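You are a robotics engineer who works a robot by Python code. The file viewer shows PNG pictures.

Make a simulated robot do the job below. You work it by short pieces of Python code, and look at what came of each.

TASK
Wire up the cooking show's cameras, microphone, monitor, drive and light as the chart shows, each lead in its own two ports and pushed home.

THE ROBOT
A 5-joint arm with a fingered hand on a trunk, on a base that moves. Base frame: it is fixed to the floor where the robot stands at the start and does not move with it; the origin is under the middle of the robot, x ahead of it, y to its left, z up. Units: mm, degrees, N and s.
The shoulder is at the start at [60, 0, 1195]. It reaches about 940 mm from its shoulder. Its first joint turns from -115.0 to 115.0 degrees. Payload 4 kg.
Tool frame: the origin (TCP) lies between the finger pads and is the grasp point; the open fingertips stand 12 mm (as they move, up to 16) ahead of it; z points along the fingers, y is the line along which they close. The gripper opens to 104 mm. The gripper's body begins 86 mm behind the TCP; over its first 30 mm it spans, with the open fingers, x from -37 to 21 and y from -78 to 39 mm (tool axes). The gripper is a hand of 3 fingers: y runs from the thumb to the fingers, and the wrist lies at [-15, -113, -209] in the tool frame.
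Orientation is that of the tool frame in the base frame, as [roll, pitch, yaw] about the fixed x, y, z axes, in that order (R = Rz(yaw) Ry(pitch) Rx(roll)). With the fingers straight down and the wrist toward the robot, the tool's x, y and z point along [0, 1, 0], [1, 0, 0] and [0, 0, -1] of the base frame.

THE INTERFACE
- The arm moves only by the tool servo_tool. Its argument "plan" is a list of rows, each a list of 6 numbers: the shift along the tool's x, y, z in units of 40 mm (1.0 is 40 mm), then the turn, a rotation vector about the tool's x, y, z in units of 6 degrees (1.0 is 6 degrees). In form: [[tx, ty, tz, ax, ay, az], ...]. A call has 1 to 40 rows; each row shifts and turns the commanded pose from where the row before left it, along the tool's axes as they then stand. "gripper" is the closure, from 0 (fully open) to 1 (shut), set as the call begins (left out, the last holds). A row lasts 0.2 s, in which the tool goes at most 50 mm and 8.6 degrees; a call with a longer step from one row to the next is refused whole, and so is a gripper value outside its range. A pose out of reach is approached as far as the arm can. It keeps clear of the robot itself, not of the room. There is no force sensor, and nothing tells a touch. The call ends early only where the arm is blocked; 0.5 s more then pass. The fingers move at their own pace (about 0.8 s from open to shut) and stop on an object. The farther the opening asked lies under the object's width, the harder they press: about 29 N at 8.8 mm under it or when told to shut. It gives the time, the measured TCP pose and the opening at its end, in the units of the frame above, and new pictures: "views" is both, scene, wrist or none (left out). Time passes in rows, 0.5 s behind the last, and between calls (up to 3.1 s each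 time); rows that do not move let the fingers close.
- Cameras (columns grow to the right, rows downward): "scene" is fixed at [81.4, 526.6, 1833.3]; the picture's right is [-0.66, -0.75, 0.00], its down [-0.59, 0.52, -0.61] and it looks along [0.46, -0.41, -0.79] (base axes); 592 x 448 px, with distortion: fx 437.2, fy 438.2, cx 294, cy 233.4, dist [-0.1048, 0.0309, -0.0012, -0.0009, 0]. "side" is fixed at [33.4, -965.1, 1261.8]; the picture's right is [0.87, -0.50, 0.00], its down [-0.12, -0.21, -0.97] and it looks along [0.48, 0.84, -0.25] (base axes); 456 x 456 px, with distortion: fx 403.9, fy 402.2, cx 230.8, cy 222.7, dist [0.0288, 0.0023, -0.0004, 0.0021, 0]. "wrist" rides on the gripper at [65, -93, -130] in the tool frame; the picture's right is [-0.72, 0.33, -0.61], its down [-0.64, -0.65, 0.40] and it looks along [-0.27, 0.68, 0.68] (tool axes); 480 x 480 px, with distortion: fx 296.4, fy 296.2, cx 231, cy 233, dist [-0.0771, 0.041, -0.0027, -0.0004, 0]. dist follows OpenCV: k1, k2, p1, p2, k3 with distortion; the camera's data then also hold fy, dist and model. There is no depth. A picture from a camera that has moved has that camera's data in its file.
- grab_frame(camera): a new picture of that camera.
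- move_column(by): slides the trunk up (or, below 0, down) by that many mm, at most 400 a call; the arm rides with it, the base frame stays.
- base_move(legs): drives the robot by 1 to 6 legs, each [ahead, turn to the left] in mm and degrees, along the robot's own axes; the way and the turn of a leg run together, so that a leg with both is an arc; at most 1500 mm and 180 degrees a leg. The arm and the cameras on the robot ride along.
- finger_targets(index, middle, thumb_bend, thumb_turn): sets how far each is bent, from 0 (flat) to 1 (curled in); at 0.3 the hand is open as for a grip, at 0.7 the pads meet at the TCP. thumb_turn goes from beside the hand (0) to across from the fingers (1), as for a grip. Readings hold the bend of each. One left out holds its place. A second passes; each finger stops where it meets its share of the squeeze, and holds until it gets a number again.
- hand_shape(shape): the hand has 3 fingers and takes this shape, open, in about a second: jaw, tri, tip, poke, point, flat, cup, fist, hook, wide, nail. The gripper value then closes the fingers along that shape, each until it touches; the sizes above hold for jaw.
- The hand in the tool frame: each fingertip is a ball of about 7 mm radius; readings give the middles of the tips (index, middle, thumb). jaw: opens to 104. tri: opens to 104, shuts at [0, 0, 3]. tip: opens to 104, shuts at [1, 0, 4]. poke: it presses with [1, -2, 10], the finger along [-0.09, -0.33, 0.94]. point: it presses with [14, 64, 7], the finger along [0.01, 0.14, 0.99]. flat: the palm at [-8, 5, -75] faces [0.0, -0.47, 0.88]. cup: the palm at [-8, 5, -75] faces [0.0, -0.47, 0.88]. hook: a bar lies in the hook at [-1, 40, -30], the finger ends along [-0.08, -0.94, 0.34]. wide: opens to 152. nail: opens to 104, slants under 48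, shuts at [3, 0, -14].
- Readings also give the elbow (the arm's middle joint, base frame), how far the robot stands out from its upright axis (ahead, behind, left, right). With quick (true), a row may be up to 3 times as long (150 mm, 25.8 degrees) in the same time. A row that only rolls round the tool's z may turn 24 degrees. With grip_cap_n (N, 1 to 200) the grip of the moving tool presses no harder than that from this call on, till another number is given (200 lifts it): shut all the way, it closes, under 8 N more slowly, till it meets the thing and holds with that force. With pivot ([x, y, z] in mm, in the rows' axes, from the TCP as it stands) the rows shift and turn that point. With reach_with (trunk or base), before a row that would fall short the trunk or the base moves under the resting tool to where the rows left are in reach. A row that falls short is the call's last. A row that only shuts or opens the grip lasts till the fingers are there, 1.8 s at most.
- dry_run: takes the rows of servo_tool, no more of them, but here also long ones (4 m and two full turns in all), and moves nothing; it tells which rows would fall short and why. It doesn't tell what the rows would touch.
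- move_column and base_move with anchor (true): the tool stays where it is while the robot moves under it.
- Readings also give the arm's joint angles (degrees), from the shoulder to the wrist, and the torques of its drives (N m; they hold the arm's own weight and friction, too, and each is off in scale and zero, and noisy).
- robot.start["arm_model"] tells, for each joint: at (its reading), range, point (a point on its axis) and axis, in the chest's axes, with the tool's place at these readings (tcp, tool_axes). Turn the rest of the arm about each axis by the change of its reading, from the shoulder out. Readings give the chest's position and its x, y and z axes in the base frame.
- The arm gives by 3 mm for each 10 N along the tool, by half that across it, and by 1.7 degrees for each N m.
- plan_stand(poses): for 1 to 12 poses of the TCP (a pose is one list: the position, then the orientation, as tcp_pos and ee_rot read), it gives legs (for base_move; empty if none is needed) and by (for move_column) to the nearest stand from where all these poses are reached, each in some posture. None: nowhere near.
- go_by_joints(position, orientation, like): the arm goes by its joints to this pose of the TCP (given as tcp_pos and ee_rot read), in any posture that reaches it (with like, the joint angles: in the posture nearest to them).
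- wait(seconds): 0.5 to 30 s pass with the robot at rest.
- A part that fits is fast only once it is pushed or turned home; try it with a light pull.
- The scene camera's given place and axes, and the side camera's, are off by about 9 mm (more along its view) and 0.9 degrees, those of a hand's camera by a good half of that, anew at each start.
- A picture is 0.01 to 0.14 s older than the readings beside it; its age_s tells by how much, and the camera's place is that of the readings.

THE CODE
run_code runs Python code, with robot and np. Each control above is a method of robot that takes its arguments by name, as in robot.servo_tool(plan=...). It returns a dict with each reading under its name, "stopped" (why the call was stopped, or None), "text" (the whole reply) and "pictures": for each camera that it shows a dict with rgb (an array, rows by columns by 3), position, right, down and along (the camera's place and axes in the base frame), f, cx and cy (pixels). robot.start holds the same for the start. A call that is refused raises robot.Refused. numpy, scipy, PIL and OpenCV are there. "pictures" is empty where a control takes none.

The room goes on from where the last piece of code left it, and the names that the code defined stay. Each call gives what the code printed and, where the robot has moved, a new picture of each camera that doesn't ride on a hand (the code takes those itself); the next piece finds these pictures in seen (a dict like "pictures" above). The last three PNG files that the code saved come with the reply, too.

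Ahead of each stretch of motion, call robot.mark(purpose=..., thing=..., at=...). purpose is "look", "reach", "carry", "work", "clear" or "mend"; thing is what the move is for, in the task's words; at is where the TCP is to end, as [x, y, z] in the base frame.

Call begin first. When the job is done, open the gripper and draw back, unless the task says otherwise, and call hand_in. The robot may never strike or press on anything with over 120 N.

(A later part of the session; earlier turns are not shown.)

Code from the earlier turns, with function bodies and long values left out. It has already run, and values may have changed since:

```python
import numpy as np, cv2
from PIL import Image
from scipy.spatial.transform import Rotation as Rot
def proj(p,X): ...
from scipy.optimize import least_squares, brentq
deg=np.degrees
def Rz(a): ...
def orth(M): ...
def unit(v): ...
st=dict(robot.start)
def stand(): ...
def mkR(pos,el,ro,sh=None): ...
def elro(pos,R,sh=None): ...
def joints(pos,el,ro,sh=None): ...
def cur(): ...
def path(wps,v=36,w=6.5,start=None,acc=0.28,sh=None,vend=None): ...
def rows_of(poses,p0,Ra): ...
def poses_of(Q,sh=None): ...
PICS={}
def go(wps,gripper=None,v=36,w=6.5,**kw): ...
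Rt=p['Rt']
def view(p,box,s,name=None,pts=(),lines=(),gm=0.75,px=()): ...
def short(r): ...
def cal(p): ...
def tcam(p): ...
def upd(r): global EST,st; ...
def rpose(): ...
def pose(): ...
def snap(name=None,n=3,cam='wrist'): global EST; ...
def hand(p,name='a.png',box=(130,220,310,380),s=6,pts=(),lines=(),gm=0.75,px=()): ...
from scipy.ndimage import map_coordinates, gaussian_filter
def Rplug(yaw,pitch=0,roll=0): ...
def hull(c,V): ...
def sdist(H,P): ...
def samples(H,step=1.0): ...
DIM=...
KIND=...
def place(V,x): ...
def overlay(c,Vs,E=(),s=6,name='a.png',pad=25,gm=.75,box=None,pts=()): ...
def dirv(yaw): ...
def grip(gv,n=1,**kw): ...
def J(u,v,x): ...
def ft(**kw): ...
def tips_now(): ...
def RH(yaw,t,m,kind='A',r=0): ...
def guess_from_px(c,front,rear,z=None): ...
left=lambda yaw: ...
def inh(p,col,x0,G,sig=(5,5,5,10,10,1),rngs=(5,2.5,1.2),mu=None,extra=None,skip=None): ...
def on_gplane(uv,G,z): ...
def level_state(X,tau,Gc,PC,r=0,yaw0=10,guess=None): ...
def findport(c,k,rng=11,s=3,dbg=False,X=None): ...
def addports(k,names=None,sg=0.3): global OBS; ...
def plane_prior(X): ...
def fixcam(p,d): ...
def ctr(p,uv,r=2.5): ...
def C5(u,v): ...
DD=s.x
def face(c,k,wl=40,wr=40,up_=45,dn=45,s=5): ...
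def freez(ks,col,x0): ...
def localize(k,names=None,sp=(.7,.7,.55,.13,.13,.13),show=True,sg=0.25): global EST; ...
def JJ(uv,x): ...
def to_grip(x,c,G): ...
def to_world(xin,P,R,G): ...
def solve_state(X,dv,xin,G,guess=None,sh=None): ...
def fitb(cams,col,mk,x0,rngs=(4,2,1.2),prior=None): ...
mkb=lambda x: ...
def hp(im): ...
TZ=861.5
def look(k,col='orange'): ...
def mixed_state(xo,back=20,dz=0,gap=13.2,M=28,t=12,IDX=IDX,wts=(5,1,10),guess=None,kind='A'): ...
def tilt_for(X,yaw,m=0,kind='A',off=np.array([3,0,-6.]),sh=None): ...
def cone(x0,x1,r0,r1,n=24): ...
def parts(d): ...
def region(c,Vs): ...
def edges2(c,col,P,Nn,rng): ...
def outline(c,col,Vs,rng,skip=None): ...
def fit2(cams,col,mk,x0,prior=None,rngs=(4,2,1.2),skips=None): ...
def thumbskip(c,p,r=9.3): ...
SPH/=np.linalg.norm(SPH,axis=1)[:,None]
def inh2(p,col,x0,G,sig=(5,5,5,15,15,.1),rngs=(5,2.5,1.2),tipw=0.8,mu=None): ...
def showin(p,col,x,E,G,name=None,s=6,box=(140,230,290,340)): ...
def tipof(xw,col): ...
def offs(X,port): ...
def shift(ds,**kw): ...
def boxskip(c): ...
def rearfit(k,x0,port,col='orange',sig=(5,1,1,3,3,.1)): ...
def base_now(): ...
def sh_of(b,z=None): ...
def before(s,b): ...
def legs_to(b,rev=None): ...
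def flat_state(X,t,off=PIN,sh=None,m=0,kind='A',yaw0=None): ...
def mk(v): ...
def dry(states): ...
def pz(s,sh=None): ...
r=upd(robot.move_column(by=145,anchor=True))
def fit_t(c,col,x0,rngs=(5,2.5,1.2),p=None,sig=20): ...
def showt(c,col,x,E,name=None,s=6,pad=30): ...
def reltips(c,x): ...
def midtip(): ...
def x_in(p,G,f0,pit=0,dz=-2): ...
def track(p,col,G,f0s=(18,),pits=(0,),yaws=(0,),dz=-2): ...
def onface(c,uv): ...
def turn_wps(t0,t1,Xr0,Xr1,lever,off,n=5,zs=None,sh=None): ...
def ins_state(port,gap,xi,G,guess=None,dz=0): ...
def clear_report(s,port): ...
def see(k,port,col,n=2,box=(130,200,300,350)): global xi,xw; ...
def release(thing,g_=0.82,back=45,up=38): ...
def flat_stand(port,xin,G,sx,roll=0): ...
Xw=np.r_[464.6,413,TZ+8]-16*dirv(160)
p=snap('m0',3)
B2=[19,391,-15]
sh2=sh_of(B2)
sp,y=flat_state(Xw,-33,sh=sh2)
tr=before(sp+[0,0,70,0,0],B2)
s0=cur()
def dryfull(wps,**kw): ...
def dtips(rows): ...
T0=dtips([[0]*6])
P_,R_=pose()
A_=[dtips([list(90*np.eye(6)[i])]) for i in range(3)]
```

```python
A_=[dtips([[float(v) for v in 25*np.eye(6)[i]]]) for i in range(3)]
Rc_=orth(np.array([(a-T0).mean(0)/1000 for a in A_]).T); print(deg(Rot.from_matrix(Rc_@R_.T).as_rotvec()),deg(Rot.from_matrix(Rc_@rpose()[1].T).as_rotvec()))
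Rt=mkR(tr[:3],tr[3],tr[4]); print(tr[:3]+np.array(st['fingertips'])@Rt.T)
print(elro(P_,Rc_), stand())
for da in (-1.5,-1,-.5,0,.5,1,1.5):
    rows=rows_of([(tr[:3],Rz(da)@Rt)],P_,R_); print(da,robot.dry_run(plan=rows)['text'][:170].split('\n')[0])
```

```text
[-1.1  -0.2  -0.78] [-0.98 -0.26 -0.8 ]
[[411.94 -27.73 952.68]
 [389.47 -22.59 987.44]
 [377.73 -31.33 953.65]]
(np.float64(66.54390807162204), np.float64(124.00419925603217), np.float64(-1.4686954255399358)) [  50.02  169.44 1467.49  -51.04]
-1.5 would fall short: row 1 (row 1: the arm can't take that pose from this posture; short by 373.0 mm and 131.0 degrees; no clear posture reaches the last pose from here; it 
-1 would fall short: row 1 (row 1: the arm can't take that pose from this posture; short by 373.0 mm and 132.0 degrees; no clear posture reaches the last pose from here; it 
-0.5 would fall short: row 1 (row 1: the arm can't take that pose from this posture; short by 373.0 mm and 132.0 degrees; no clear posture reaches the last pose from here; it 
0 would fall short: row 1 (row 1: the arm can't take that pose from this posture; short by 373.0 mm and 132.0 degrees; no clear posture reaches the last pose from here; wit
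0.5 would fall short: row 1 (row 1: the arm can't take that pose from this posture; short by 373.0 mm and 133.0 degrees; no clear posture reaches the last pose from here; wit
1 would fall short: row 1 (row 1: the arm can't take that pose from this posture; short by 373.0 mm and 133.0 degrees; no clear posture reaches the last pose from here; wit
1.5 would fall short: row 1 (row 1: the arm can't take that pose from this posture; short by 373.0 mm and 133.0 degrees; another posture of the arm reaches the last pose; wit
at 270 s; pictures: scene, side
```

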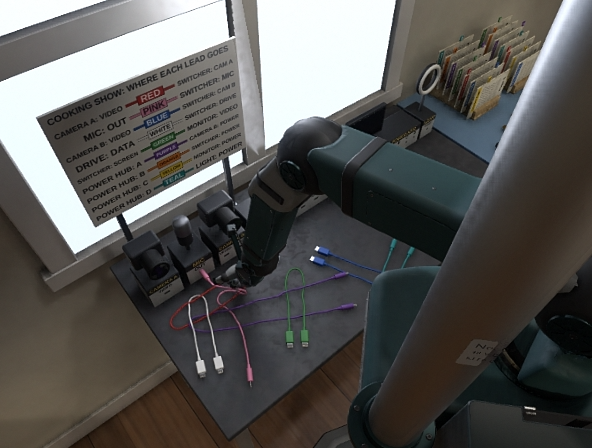

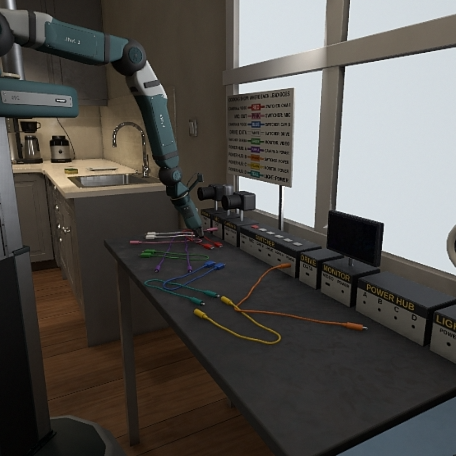

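```python
def cmdR():
    T0=dtips([[0]*6]); A_=[dtips([[float(v) for v in 25*np.eye(6)[i]]]) for i in range(2)]
    ex,ey=[unit((a-T0).mean(0)) for a in A_]; return orth(np.array([ex,ey,np.cross(ex,ey)]).T)
CMDR=None
def send(poses,gripper=None,show=True,check=True,**kw):
    global CMDR
    if CMDR is None: CMDR=cmdR()
    p0,Ra=pose(); rows=rows_of(poses,p0,CMDR)
    if check:
        t=robot.dry_run(plan=rows[:40])['text']
        if not t.startswith('every row'): print('DRY:',t); raise RuntimeError('not in reach')
    for i in range(0,len(rows),40):
        a=dict(plan=rows[i:i+40],**kw)
        if gripper is not None: a['gripper']=float(gripper)
        r=upd(robot.servo_tool(**a))
        if r['stopped']: break
    CMDR=None if r['stopped'] else poses[-1][1]
    p,R=pose(); ep=p-poses[-1][0]; er=deg(Rot.from_matrix(R@poses[-1][1].T).as_rotvec())
    if show: print(f"t={st['time']} n={len(rows)} tcp={p} err={ep} rot={er} w={st['gripper_width']} tips={st['fingertips'][0]},{st['fingertips'][2]} q={st['joint angles']} tq={st['joint torques']}")
    return r
def drive(b=None,legs=None):
    global CMDR
    r=upd(robot.base_move(legs=legs or legs_to(b))); CMDR=None; print('base',st['time'],base_now(),'shoulder',stand(),'tcp',st['tcp_pos']); return r
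def column(by,anchor=True):
    global CMDR
    r=upd(robot.move_column(by=float(by),anchor=anchor)); CMDR=None; print('column',st['time'],stand(),'tcp',st['tcp_pos']); return r
def dry(states):
    global CMDR
    if CMDR is None: CMDR=cmdR()
    return robot.dry_run(plan=rows_of(poses_of(np.array(states)),pose()[0],CMDR))['text'].split('\n')[0]
s0=cur()
go([s0*.6+tr*.4+[0,0,50,0,0],tr],v=42,w=7.8)
drive(B2)
r=upd(robot.hand_shape(shape='tip'))
p=snap('m1',4); localize('m1'); c=cal(p); hand(p,'a.png',box=(0,0,480,480),s=2.2)
```

```text
t=275.2 n=22 tcp=[397.2 -39.1 943.4] err=[1.41 0.82 0.69] rot=[-0.2  -0.02  0.32] w=19.1 tips=[3.1, 17.5, -13.9],[3.0, -16.9, -15.0] q=[-22.2, 83.0, 0.0, 117.4, 0.0, -68.5, -47.3] tq=[-0.14, -17.29, 0.32, 1.07, -0.02, -0.68, 0.1]
base 282.0 [ 22.5  389.7  -17.48] shoulder [  79.73  371.68 1467.49  -17.48] tcp [483.1, 390.1, 943.2]
loc m1 [-0.92  1.24  0.49  0.   -0.07 -0.02] ['CAMA', 'CAMB_P'] max px 0.66
at 283 s; pictures: scene, side, a.png
```

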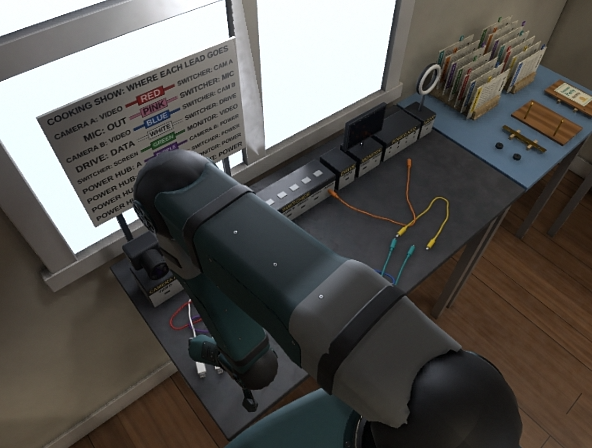

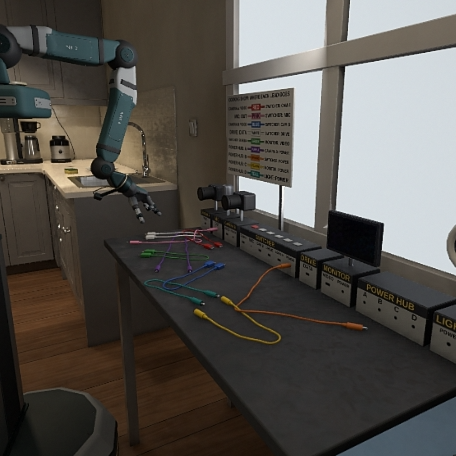

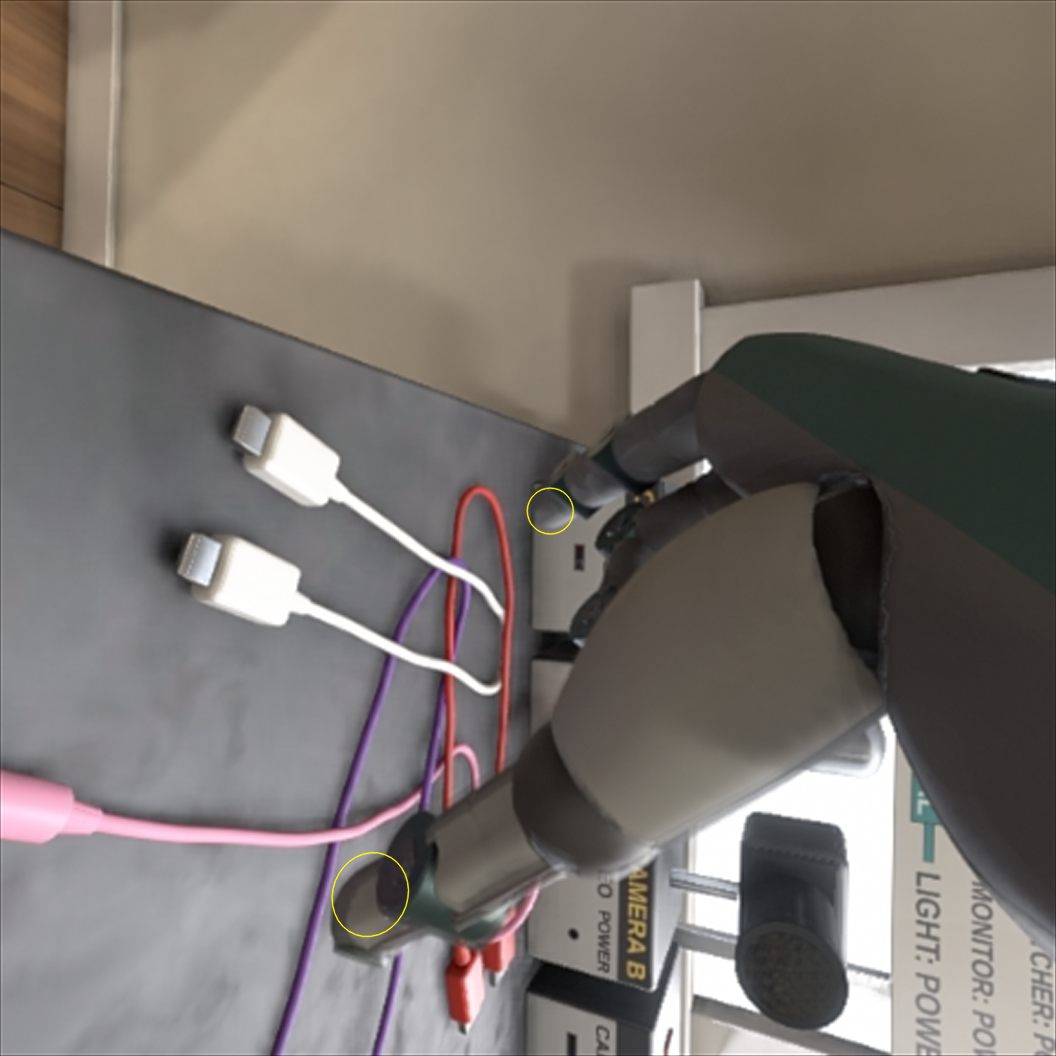

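```python
DIM['usb'].update(L=30,w=16,h=12,e=1.5,pin=10,pw=12,ph=4.5,r0=4.1,r1=2.7)
def fitdims(cams,col,x0s,keys=('L','w','h','e'),rngs=(5,2.5,1.2)):
    d0=DIM[KIND[col]]; nk=len(keys)
    def mk(v):
        d=dict(d0,**dict(zip(keys,v[:nk]))); return [[place(V,[v[nk+3*i],v[nk+1+3*i],TZ+d['h']/2,v[nk+2+3*i],0,0]) for V in parts(d)] for i in range(len(cams))]
    v0=np.r_[[d0[k] for k in keys],np.ravel(x0s)]
    v,sd,E,res,cost=fit2(cams,col,mk,v0,prior=lambda v:(v-v0)/np.r_[[1.0]*nk,[6]*(len(v0)-nk)],rngs=rngs); print(v,sd,res); return v,mk(v),E
x0s=[guess_from_px(c,(270/2.2,437/2.2),(330/2.2,480/2.2)),guess_from_px(c,(212/2.2,563/2.2),(292/2.2,597/2.2))]; print(x0s)
v,Vs,E=fitdims([c,c],'white',x0s)
overlay(c,sum(Vs,[]),np.vstack(E),s=10,name='a.png',pad=8,gm=1.2)
```

```text
[[np.float64(487.3627657307593), np.float64(446.62591310183143), np.float64(156.81745095696016)], [np.float64(466.03474439262), np.float64(410.2943678556336), np.float64(157.29270839137084)]]
[ 26.39  18.24  10.53   0.97 486.73 444.97 157.09 468.43 408.77 156.72] [0.17 0.15 0.35 0.32 0.2  0.08 0.31 0.18 0.08 0.25] [0.07, 0.09]
at 283 s; pictures: a.png
```

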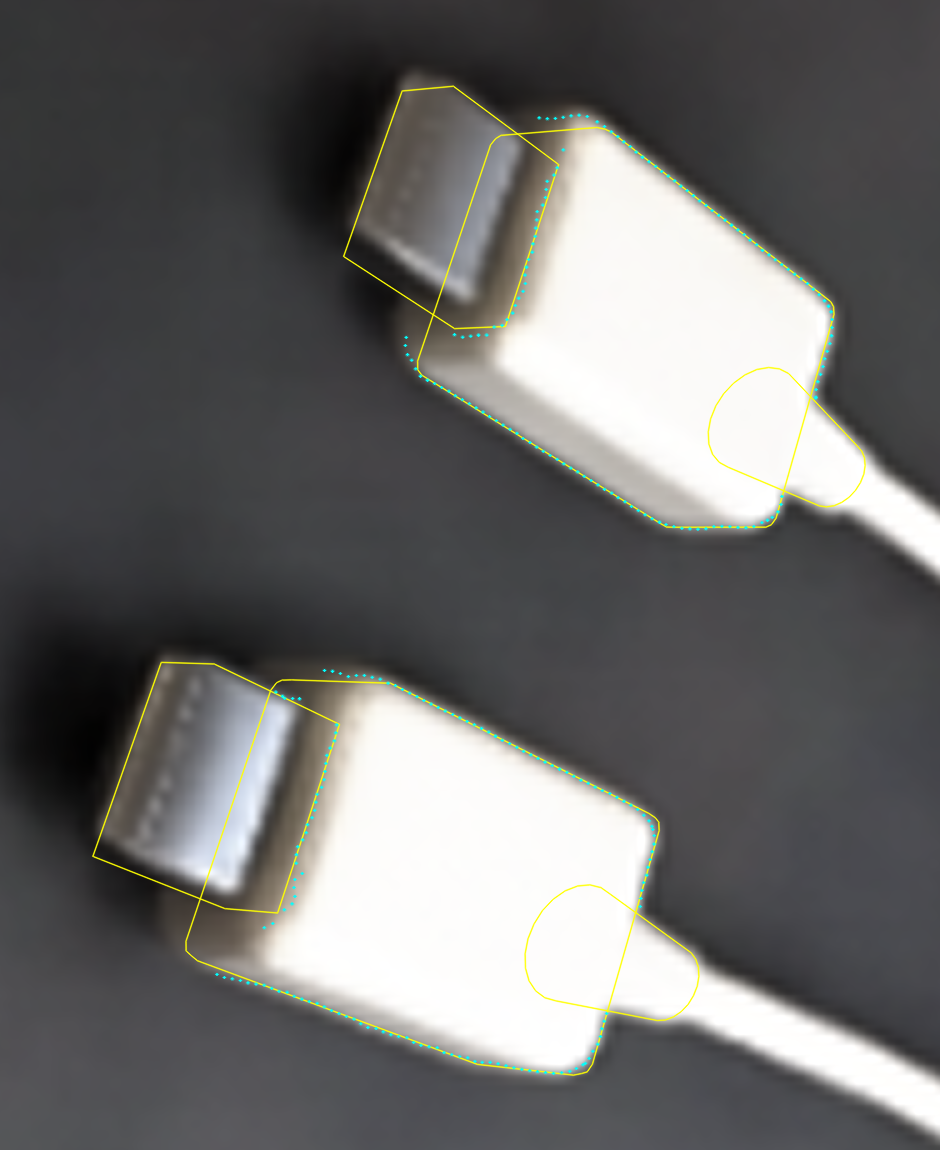

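```python
DIM['hdmi'].update(L=30,w=18,h=11.5,e=1.5,pin=10,pw=14,ph=4.5,r0=4.1,r1=2.7)
ca,cb,cc=cal(PICS['k11']),cal(PICS['m0']),cal(PICS['k1'])
g1=guess_from_px(ca,(600/2.2,190/2.2),(565/2.2,290/2.2)); g2=guess_from_px(cb,(528/2.2,272/2.2),(500/2.2,362/2.2)); g3=guess_from_px(cb,(642/2.2,297/2.2),(635/2.2,392/2.2)); print(g1,g2,g3)
v,Vs,E=fitdims([ca,cb,cb],'red',[g1,g2,g3],keys=('L','w','h','e','pw','ph','r0'))
ims=[overlay(cc_,V_,E_,s=9,name=None,pad=8) for cc_,V_,E_ in zip([ca,cb,cb],Vs,E)]
v2,Vs2,E2=fitdims([cc],'green',[[409,249,142]],keys=('w','h','e','pw','ph'))
ims.append(overlay(cc,Vs2[0],E2[0],s=7,name=None,pad=8,box=np.array([30,410,110,480])))
h=max(i.shape[0] for i in ims); Image.fromarray(np.hstack([np.pad(i,((0,h-i.shape[0]),(0,0),(0,0))) for i in ims])).save('a.png')
```

```text
[np.float64(647.0868941849253), np.float64(180.15132429578648), np.float64(-88.64053888150427)] [np.float64(647.2108756823692), np.float64(180.70592221484827), np.float64(-90.67583198289458)] [np.float64(612.125241616835), np.float64(179.11822659043614), np.float64(-77.60026162461963)]
[ 29.22  19.27   8.19   2.53  14.     4.5    4.09 647.48 178.76 -91.1  648.13 179.23 -91.46 612.72 178.34 -78.44] [0.19 0.08 0.47 0.13 1.   1.   0.08 0.07 0.24 0.17 0.09 0.16 0.2  0.06 0.16 0.2 ] [0.09, 0.13, 0.11]
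[ 18.53  11.08   2.25  13.77   8.9  409.39 246.95 142.38] [0.08 0.43 0.27 0.17 0.3  0.3  0.18 0.21] [0.07]
at 283 s; pictures: none, as the robot has not moved
```

```python
im=np.hstack([np.pad(i,((0,h-i.shape[0]),(0,0),(0,0))) for i in ims]); print(im.shape)
Image.fromarray(im).resize((im.shape[1]*3//4,im.shape[0]*3//4)).save('d.png')
```

```text
(891, 2090, 3)
at 283 s; pictures: d.png
```

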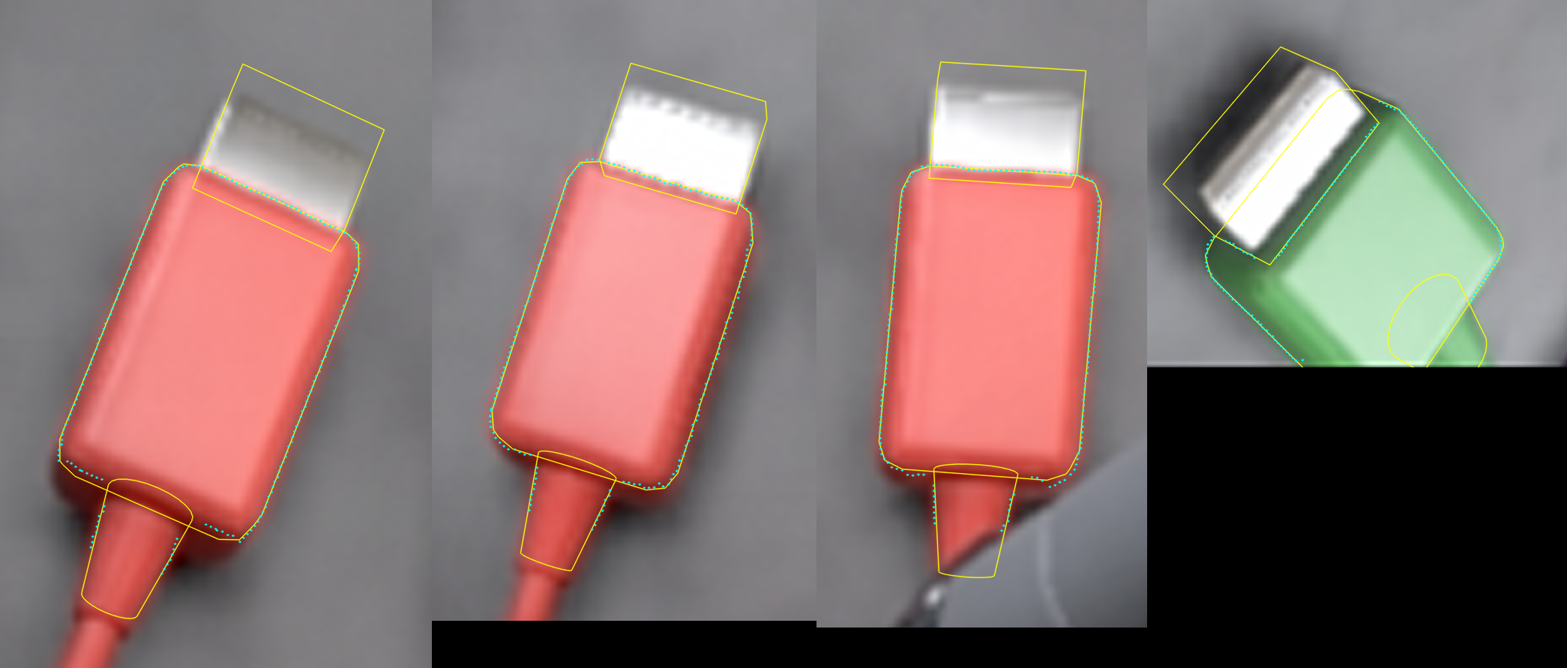

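```python
def edges3(c,P,Nn,rng,thr=16):
    ts=np.arange(-rng-1.75,rng+1.76,.25); U=P[:,None]+Nn[:,None]*ts[None,:,None]
    im=c['f32']; pr=np.stack([map_coordinates(im[...,k],[U[...,1],U[...,0]],order=1,mode='nearest') for k in range(3)],-1); out=[]
    for k in range(len(P)):
        v=pr[k]; m_=v.mean(1,keepdims=True); v=np.c_[m_*.8,(v-m_)*1.2]; gr=np.linalg.norm(v[6:]-v[:-6],axis=1)[4:-4]; w=gr*np.exp(-.5*(ts[7:-7]/(rng*1.2))**2); j=int(np.argmax(w))
        if j==0 or j==len(w)-1: continue
        j+=7; a,b=v[j-6],v[j+6]; dd=np.linalg.norm(a-b)
        if dd<thr: continue
        s_=(v-b)@(a-b)/dd**2; cr=[i for i in range(j-4,j+4) if s_[i]>=.5>s_[i+1]]
        if cr: i=cr[0]; out.append(P[k]+Nn[k]*(ts[i]+.25*(s_[i]-.5)/(s_[i]-s_[i+1])))
    return np.array(out).reshape(-1,2)
def parts_vis(c,Vs,skip=None):
    """visible outline samples of body, sleeve and pin"""
    Hs,f,seen=region(c,Vs); out=[]
    for i,H in enumerate(Hs):
        P,Nn=samples(H,.8)
        if i==0: ok=(sdist(Hs[1],P)>.8)&((sdist(Hs[2],P)>.8)|(not seen))
        elif i==1: ok=(sdist(Hs[0],P)>.8)&(np.linalg.norm(P-proj(c,Vs[1][24:].mean(0)),axis=1)>1.25*np.linalg.norm(np.diff(proj(c,Vs[1][[24,36]]),axis=0))/2+2)
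        else: ok=(sdist(Hs[0],P)>.8)|seen
        if skip is not None: ok&=~skip(P)
        out.append((P[ok],Nn[ok]))
    return out
def fit3(cams,mk,x0,prior=None,rngs=(2,1.3),skips=None,wp=.6):
    x=np.array(x0,float); skips=skips or [None]*len(cams)
    for rng in rngs:
        E=[[edges3(c,P,Nn,rng) for P,Nn in parts_vis(c,Vs,sk)] for c,Vs,sk in zip(cams,mk(x),skips)]
        def rs(x): return [[sdist(hull(c,V),e) if len(e) else np.zeros(0) for V,e in zip(Vs,Es)] for c,Vs,Es in zip(cams,mk(x),E)]
        def f(x):
            r=np.concatenate([np.sign(a)*np.sqrt(np.log1p((a/.45)**2))*w for rr in rs(x) for a,w in zip(rr,(1,.7,wp))]); return np.r_[r,prior(x)] if prior else r
        s=least_squares(f,x); x=s.x
    sd=np.sqrt(np.diag(np.linalg.pinv(s.jac.T@s.jac)))
    return x,sd,[np.vstack(e) for e in E],[round(float(np.median(np.abs(np.concatenate(r)))),2) for r in rs(x)]
def fitdims3(cams,col,x0s,keys,rngs=(2.5,1.8,1.2)):
    d0=DIM[KIND[col]]; nk=len(keys)
    def mk(v):
        d=dict(d0,**dict(zip(keys,v[:nk]))); return [[place(V,[v[nk+3*i],v[nk+1+3*i],TZ+d['h']/2,v[nk+2+3*i],0,0]) for V in parts(d)] for i in range(len(cams))]
    v0=np.r_[[d0[k] for k in keys],np.ravel(x0s)]
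    v,sd,E,res=fit3(cams,mk,v0,prior=lambda v:(v-v0)/np.r_[[.7]*nk,[3]*(len(v0)-nk)],rngs=rngs); print(dict(zip(keys,v[:nk].round(2))),v[nk:],sd[:nk],res); return v,mk(v),E
DIM['hdmi'].update(w=19.5,h=11,e=2.3,pin=8); DIM['usb'].update(w=17.7,h=11,e=2.3,pin=8)
ks_=('L','w','h','e','pin','pw','ph')
cs=[ca,cb,cb,cc]; v,Vs,E=fitdims3(cs,'red',[[647.5,178.8,-91],[648.1,179.2,-91.4],[612.7,178.3,-78.4],[409.4,247,142.4]],ks_)
ims=[overlay(cc_,V_,E_,s=6,name=None,pad=6) for cc_,V_,E_ in zip(cs,Vs,E)]
v,Vs,E=fitdims3([c,c],'white',[[484,446.2,157],[465.6,410,157]],ks_)
ims.append(overlay(c,sum(Vs,[]),np.vstack(E),s=6,name=None,pad=6))
def row(ims,name):
    h=max(i.shape[0] for i in ims); im=np.hstack([np.pad(i,((0,h-i.shape[0]),(0,0),(0,0))) for i in ims]); I=Image.fromarray(im)
    if im.shape[1]>1900: I=I.resize((1900,int(h*1900/im.shape[1])))
    I.save(name)
row(ims,'d.png')
```

```text
{'L': np.float64(28.45), 'w': np.float64(18.76), 'h': np.float64(11.24), 'e': np.float64(2.27), 'pin': np.float64(8.08), 'pw': np.float64(14.01), 'ph': np.float64(3.23)} [647.71 180.59 -90.93 647.69 180.25 -91.75 612.75 179.3  -78.25 409.29 247.08 141.96] [0.11 0.05 0.25 0.1  0.11 0.11 0.19] [0.06, 0.16, 0.07, 0.09]
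{'L': np.float64(29.67), 'w': np.float64(18.82), 'h': np.float64(11.82), 'e': np.float64(2.63), 'pin': np.float64(7.71), 'pw': np.float64(11.9), 'ph': np.float64(3.53)} [483.47 446.15 156.43 465.12 410.07 156.65] [0.2  0.11 0.23 0.19 0.21 0.2  0.28] [0.13, 0.11]
at 283 s; pictures: d.png
```

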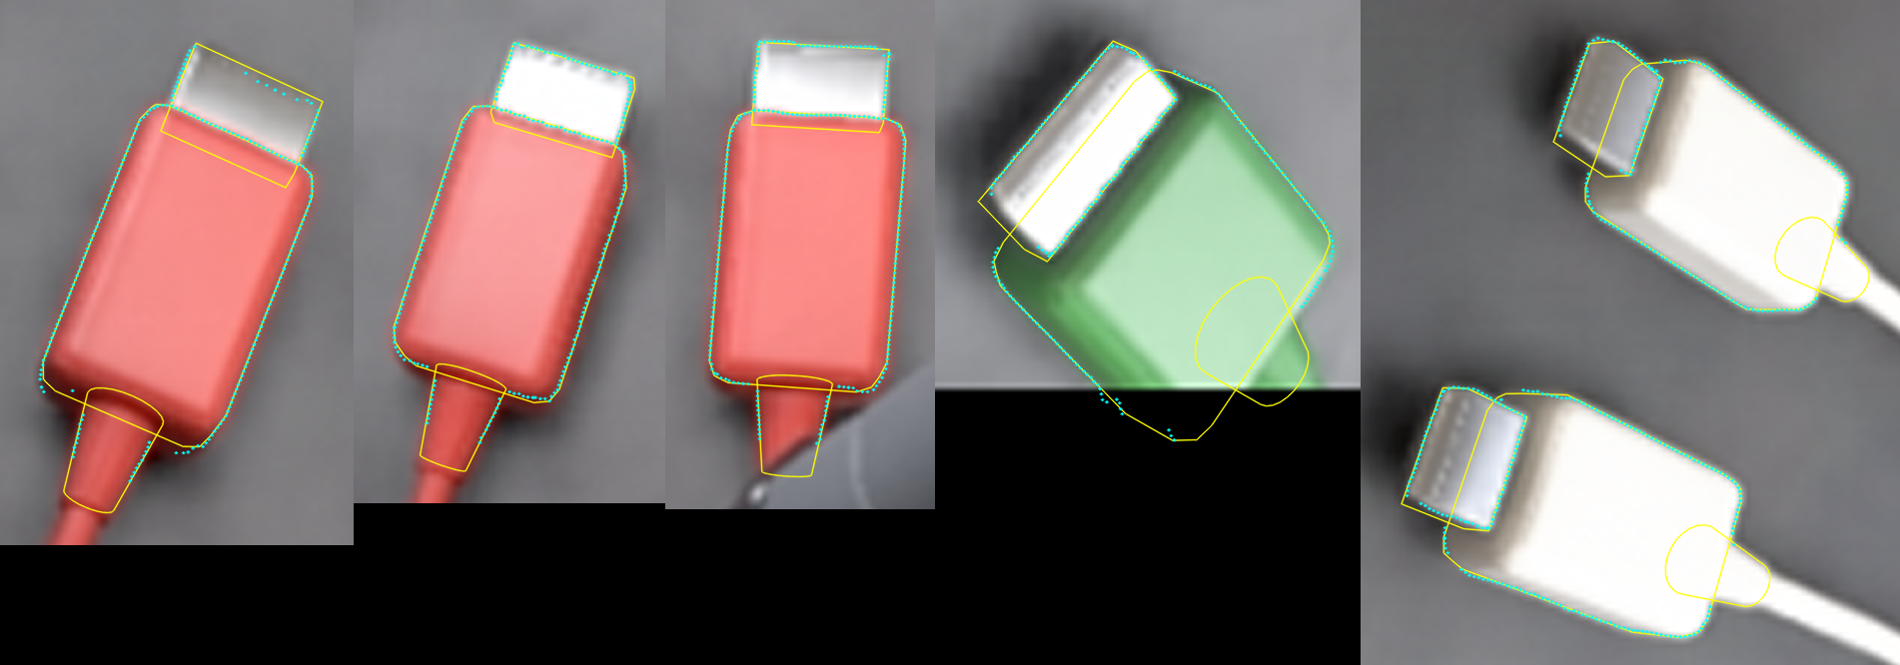

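```python
for k,pw in (('hdmi',14),('usb',12)): DIM[k].update(L=29.5,w=18.8,h=11.7,e=2.4,pin=8,pw=pw,ph=4)
def fit_t3(c,col,x0,rngs=(3,2,1.3),coarse=True):
    d=DIM[KIND[col]]; Ps=parts(d); z=TZ+d.get('r',d.get('h',0)/2); x0=np.array(x0,float)
    if coarse and col!='white': x0=fit_t(c,col,x0,rngs=(5,2.5))[0][[0,1,3]]
    x,sd,E,res=fit3([c],lambda x:[[place(V,[x[0],x[1],z,x[2],0,0]) for V in Ps]],x0,prior=lambda x:(x-x0)/10,rngs=rngs,skips=[fingerskip(c)])
    return np.r_[x[:2],z,x[2],0,0],E[0],res,sd
def fingerskip(c):
    T=c['tips'][2]; W=lambda X: c['P']+np.array(X)@c['R'].T
    kn=T+([4,-24,-4] if T[2]<-8 else [4,-12,-20])
    H=hull(c,W(np.vstack([T+9.6*SPH,kn+11*SPH]))); thenar=np.array([[268,300],[285,262],[330,228],[480,228],[480,480],[250,480],[256,345.]])
    return lambda P:(sdist(H,P)<1.5)|(sdist(thenar,P)<1.5)
x=np.array([483.5,446.2,TZ+5.85,156.4,0,0])
X1=np.r_[x[:2],TZ+8]-20.5*dirv(x[3]); s,y=flat_state(X1,-36); print(y)
go([s+[0,0,17,0,0]],gripper=0.73,v=24)
p=snap('m2',3); localize('m2'); c=cal(p); x,E,res,sd=fit_t3(c,'white',x[[0,1,3]]); print(x,res,sd); print(reltips(c,x)); showt(c,'white',x,E,'a.png',pad=70,s=4)
```

```text
139.50463727523146
t=285.2 n=7 tcp=[503.5 438.1 889.2] err=[ 1.5  -2.11 -0.43] rot=[ 0.06 -0.05 -0.25] w=23.6 tips=[-0.2, 20.5, 3.8],[-0.3, -20.1, 3.0] q=[-28.8, 92.0, 0.0, 104.7, 0.0, -66.5, -50.4] tq=[-0.63, -17.68, 0.2, 0.64, 0.0, -0.84, 0.14]
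[482.94 444.75 867.35 157.25   0.     0.  ] [0.2] [0.08 0.05 0.17]
[[-30.09 -20.72  19.01]
 [-17.19  17.78  19.67]]
at 285 s; pictures: scene, side, a.png
```

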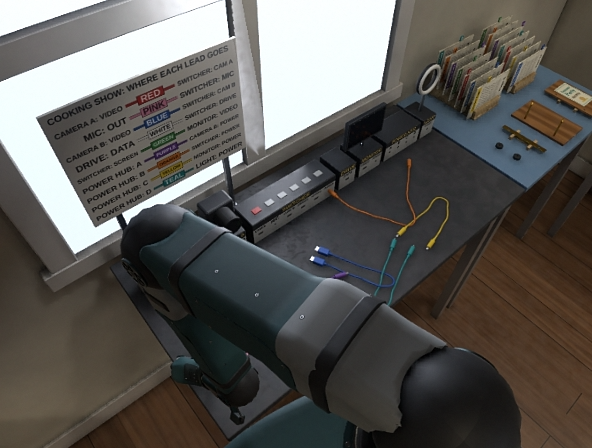

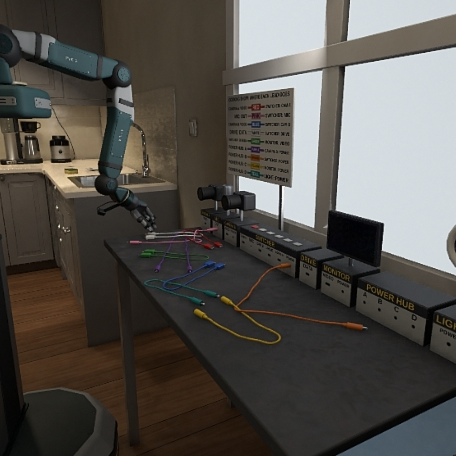

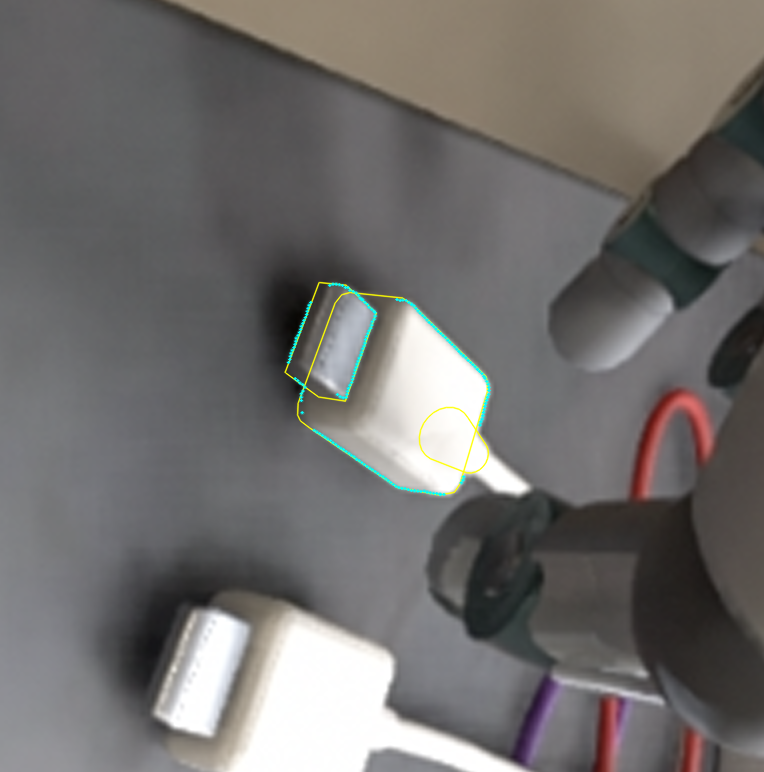

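```python
mt=midtip(); X1=np.r_[x[:2],TZ+7.5]-20.5*dirv(x[3])+.4*left(x[3]); s,y=flat_state(X1,-36,off=mt)
go([s+[0,0,9,0,0],s],v=9)
grip(1.0,3,grip_cap_n=10)
def inh3(p,col,x0,G,sig=(3,3,3,6,6,4),rngs=(3,2,1.3),tipw=0.8,mu=None,skip=None):
    c=tcam(p); Ps=parts(DIM[KIND[col]]); x0=np.array(x0,float); mu=x0 if mu is None else np.array(mu,float); T=p['tips'][[0,2]]@G; fs=fingerskip(c)
    def pr(x):
        q=(T-x[:3])@Rplug(*x[3:6]); return np.r_[(x-mu)/sig,(q[0,1]+q[1,1]-.5)/2/tipw]
    x,sd,E,res=fit3([c],lambda x:[[place(V,x)@G.T for V in Ps]],x0,prior=pr,rngs=rngs,skips=[fs if skip is None else (lambda P:fs(P)|skip(P))])
    return x,sd,E[0],res,(T-x[:3])@Rplug(*x[3:6])
p=snap('m3',3); c=cal(p); hand(p,'a.png',box=(150,220,300,370),s=6)
```

```text
t=286.4 n=6 tcp=[498.8 438.5 870.8] err=[-1.09  0.76 -0.8 ] rot=[ 0.06 -0.05  0.04] w=25.7 tips=[0.3, 20.7, 3.6],[-0.2, -21.7, 3.5] q=[-28.8, 95.0, 0.0, 101.8, 0.0, -66.6, -50.3] tq=[0.44, -15.24, 0.25, 0.49, -0.01, -0.39, 0.08]
t=287.5 tcp=[499.1, 438.7, 870.9] w=14.1 tips=[[0.1, 14.0, 4.1], [-8.6, -3.2, -50.2], [0.1, -15.6, 3.0]] bend=[0.64, 0.95, 0.64, 1.0] tq=[-0.16, -14.71, 0.33, 0.62, 0.0, -0.1, 0.13]
at 288 s; pictures: scene, side, a.png
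```

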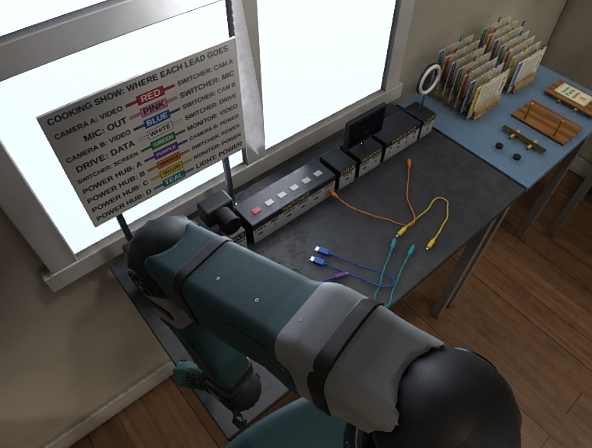

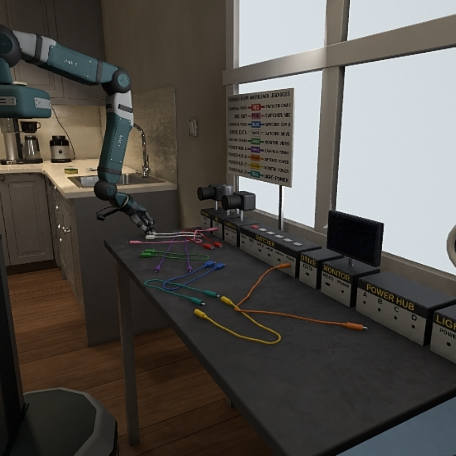

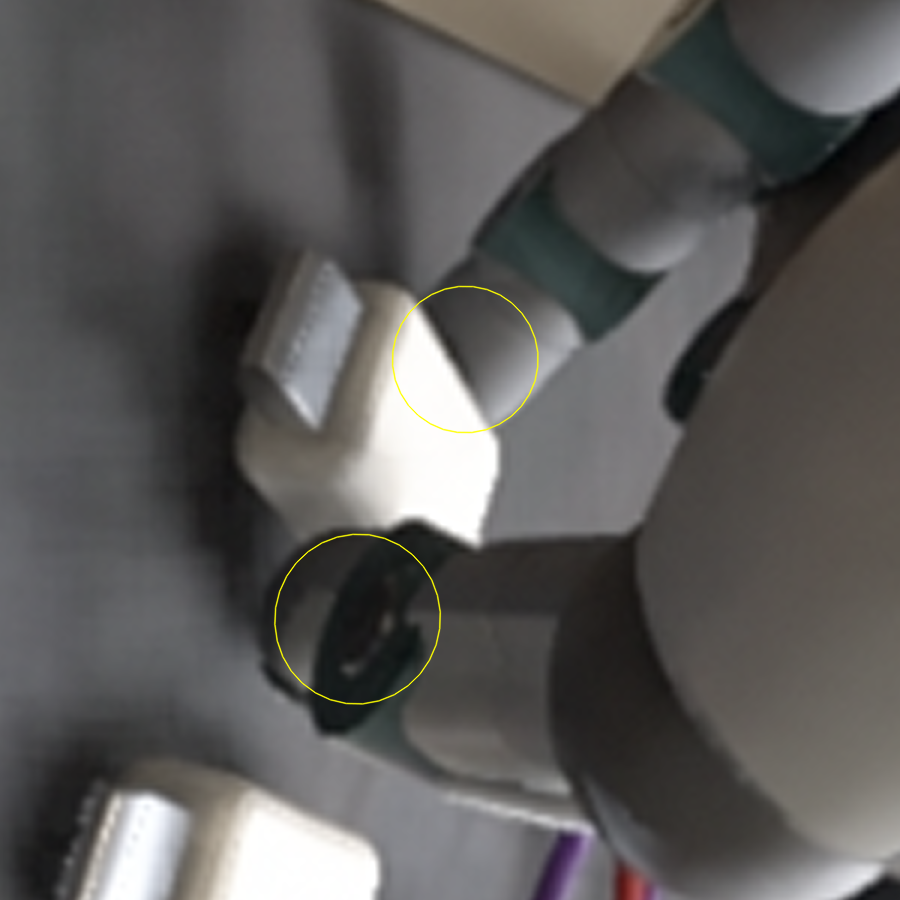

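```python
def escore(c,Vs,skip):
    im=c['f32']; sc_=0;n=0
    for (P,Nn),w in zip(parts_vis(c,Vs,skip),(1,.7,.6)):
        if not len(P): continue
        a,b=[np.stack([map_coordinates(im[...,k],[Q[:,1],Q[:,0]],order=1,mode='nearest') for k in range(3)],-1) for Q in (P-Nn*1.3,P+Nn*1.3)]
        d=a-b; m_=d.mean(1,keepdims=True); v=np.linalg.norm(np.c_[m_*.8,(d-m_)*1.2],axis=1); sc_+=w*np.minimum(v,70).sum(); n+=w*len(v)
    return sc_/max(n,1)
def track3(p,col,G,f0s=range(12,26,2),pits=(0,),yaws=(0,),dzs=(-2,),dys=(-1,0,1),top=3,skip=None):
    c=tcam(p); Ps=parts(DIM[KIND[col]]); fs=fingerskip(c); sk=fs if skip is None else (lambda P:fs(P)|skip(P)); T=p['tips']; m0=(T[0]+T[2])/2@G; H=[]
    for f0 in f0s:
        for pit in pits:
            for yw in yaws:
                for dz in dzs:
                    for dy in dys:
                        x0=np.r_[m0+f0*Rplug(yw,pit,0)[:,0]+[0,dy,dz],yw,pit,0]; H.append((escore(c,[place(V,x0)@G.T for V in Ps],sk),x0))
    H.sort(key=lambda a:-a[0]); best=None
    for _,x0 in H[:top]:
        try: r_=inh3(p,col,x0,G,skip=skip,sig=(3,3,3,6,6,4 if 'w' in DIM[KIND[col]] else .1))
        except Exception: continue
        s_=escore(c,[place(V,r_[0])@G.T for V in Ps],sk)
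        if best is None or s_>best[0]: best=(s_,r_)
    xi,sd,E,res,q=best[1]; cc=cal(p); xw=to_world(xi,cc['P'],cc['R'],G)
    print('in hand',xi,'sd',sd,res,len(E),round(best[0]),'tips',q.ravel(),'\nworld',xw); return xi,xw,E,q
G=RH(0,-36,0).T
xi,xw,E,q=track3(p,'white',G,yaws=(0,5,10,15)); showin(p,'white',xi,E,G,'a.png',box=(170,240,280,340),s=8)
```

```text
in hand [17.01  3.76 -5.45  8.47 -1.58  1.15] sd [0.43 0.34 0.29 0.37 0.24 0.64] [0.1] 152 46 tips [-21.79 -14.68   1.77 -16.82  14.52   2.21] 
world [484.2  447.13 866.67 147.72  -1.72   0.98]
at 288 s; pictures: a.png
```

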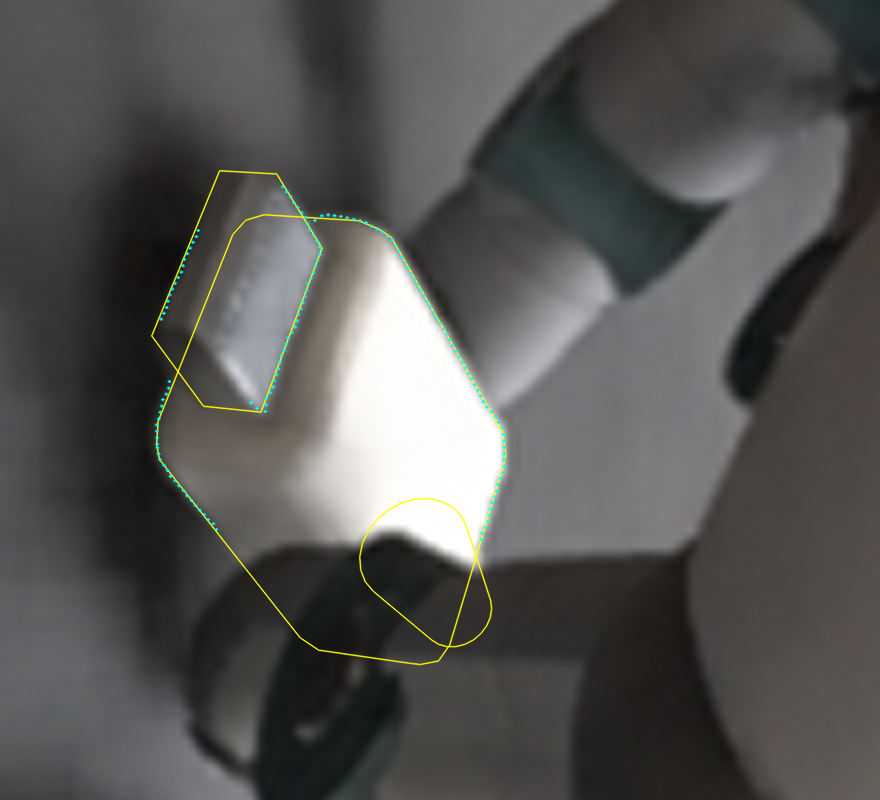

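```python
robot.mark(purpose='carry',thing='white plug to the DRIVE port',at=[660,-217,895])
mt=midtip(); P_,R_=pose(); X0=P_+R_@mt; Xr=X0-12*dirv(139.5); print(X0)
wp,y=turn_wps(-36,50,Xr,Xr+[0,0,0.3],12,mt,6); print(y)
go(wp,v=20,w=6.5,grip_cap_n=6)
G=RH(0,50,0).T
p=snap('m4',3); localize('m4'); xi,xw,E,q=track3(p,'white',G,f0s=range(14,26,2),pits=(0,8,16),yaws=(-8,0,8,16)); showin(p,'white',xi,E,G,'a.png',box=(160,240,300,350),s=7)
```

```text
[500.53 436.95 869.24]
47.830689001856605
t=292.6 n=23 tcp=[515.9 435.9 870.8] err=[-0.54  0.45 -0.95] rot=[ 0.04  0.05 -0.15] w=12.0 tips=[1.0, 13.4, 4.0],[0.4, -14.8, 3.6] q=[-20.8, 105.3, 0.0, 93.5, 0.0, -77.9, 63.3] tq=[-0.1, -14.85, 0.15, 0.5, -0.01, -0.59, 0.01]
loc m4 [-1.31  0.55  0.61  0.06 -0.13 -0.02] ['CAMA', 'CAMB_V', 'CAMB_P', 'SW_A', 'SW_MIC'] max px 0.86
in hand [20.94  6.92  1.97 14.4  14.27 -0.06] sd [0.22 0.24 0.4  0.56 0.75 2.14] [0.12] 200 53 tips [-22.   -15.4    1.69 -15.91  12.09  -0.05] 
world [523.38 456.16 873.67  62.15  14.41  -0.11]
at 293 s; pictures: scene, side, a.png
```

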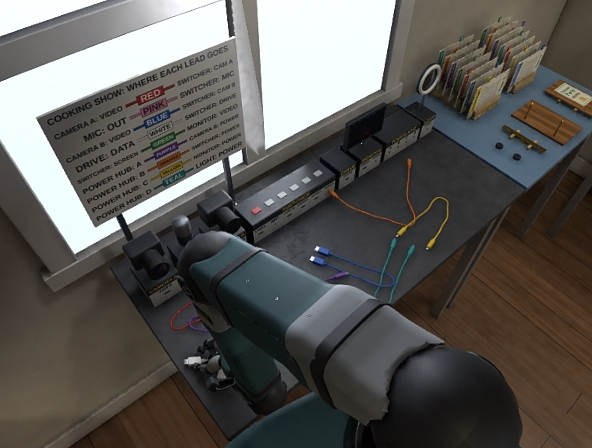

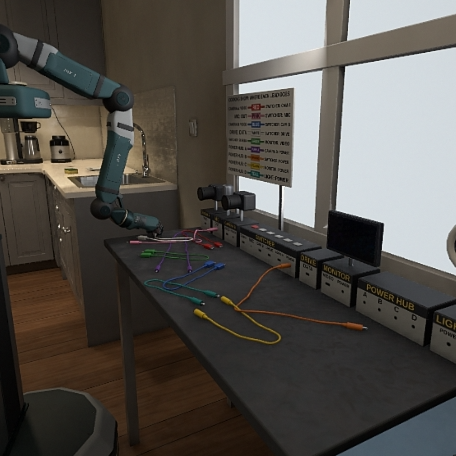

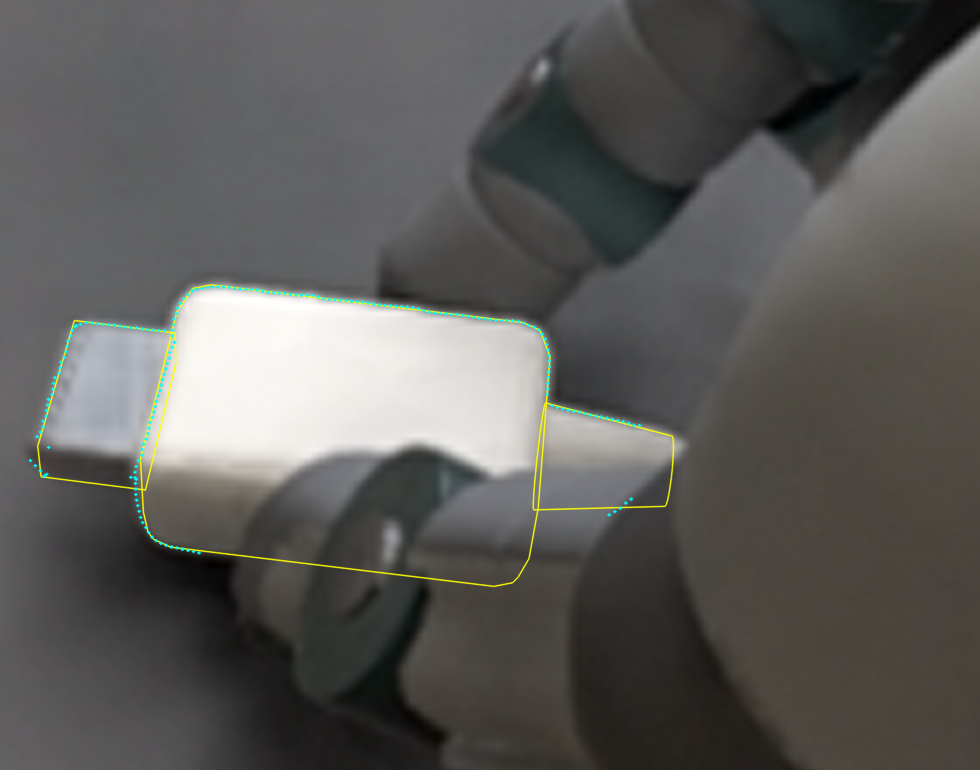

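```python
p=PICS['m4']; ct=tcam(p); fs=fingerskip(ct); Ps=parts(DIM['usb']); ims=[]
for pit in (0,5,10,15):
    x0=xi.copy(); k=(pit-14.27); x0[4]=pit; x0[3]+=k*.68; x0[1]+=k*.22-1; x0[2]+=k*.33-1.5
    r_=inh3(p,'white',x0,G,sig=(3,3,3,6,.05,6),tipw=.5); print(pit,r_[0],r_[3],len(r_[2]),r_[4].ravel(),round(escore(ct,[place(V,r_[0])@G.T for V in Ps],fs),1), to_world(r_[0],*p['fit'],G)[2]); ims.append(showin(p,'white',r_[0],r_[2],G,None,box=(158,272,262,330),s=9))
Image.fromarray(np.vstack([np.hstack(ims[:2]),np.hstack(ims[2:])])).save('a.png')
Dn=fixcam(snap(None,8,'side'),DD); u=proj(Dn,[515,440,868]); sc=snap(None,8,'scene'); u2=proj(sc,[515,440,868])
row([view(Dn,(u[0]-25,u[1]-20,u[0]+25,u[1]+12),16,gm=.6),view(sc,(u2[0]-20,u2[1]-16,u2[0]+25,u2[1]+16),16,gm=.7)],'b.png')
```

```text
0 [ 23.58   2.47  -4.25   3.98   0.01 -15.84] [0.18] 150 [-20.93 -14.57  -1.59 -19.66  12.6    5.91] 48.9 867.4523248853786
5 [22.36  4.64 -1.57  7.89  5.01 -8.17] [0.18] 183 [-20.9  -15.38  -0.6  -17.74  12.43   2.91] 51.8 870.1349375463088
10 [21.61  6.11  0.5  11.49 10.01 -6.29] [0.18] 196 [-21.5  -15.62  -0.27 -16.68  12.1    1.73] 52.5 872.2038459913111
15 [21.    6.85  1.91 14.96 15.    0.25] [0.13] 200 [-22.14 -15.09   2.16 -15.81  12.32   0.13] 52.8 873.6025851484577
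at 293 s; pictures: a.png, b.png
```

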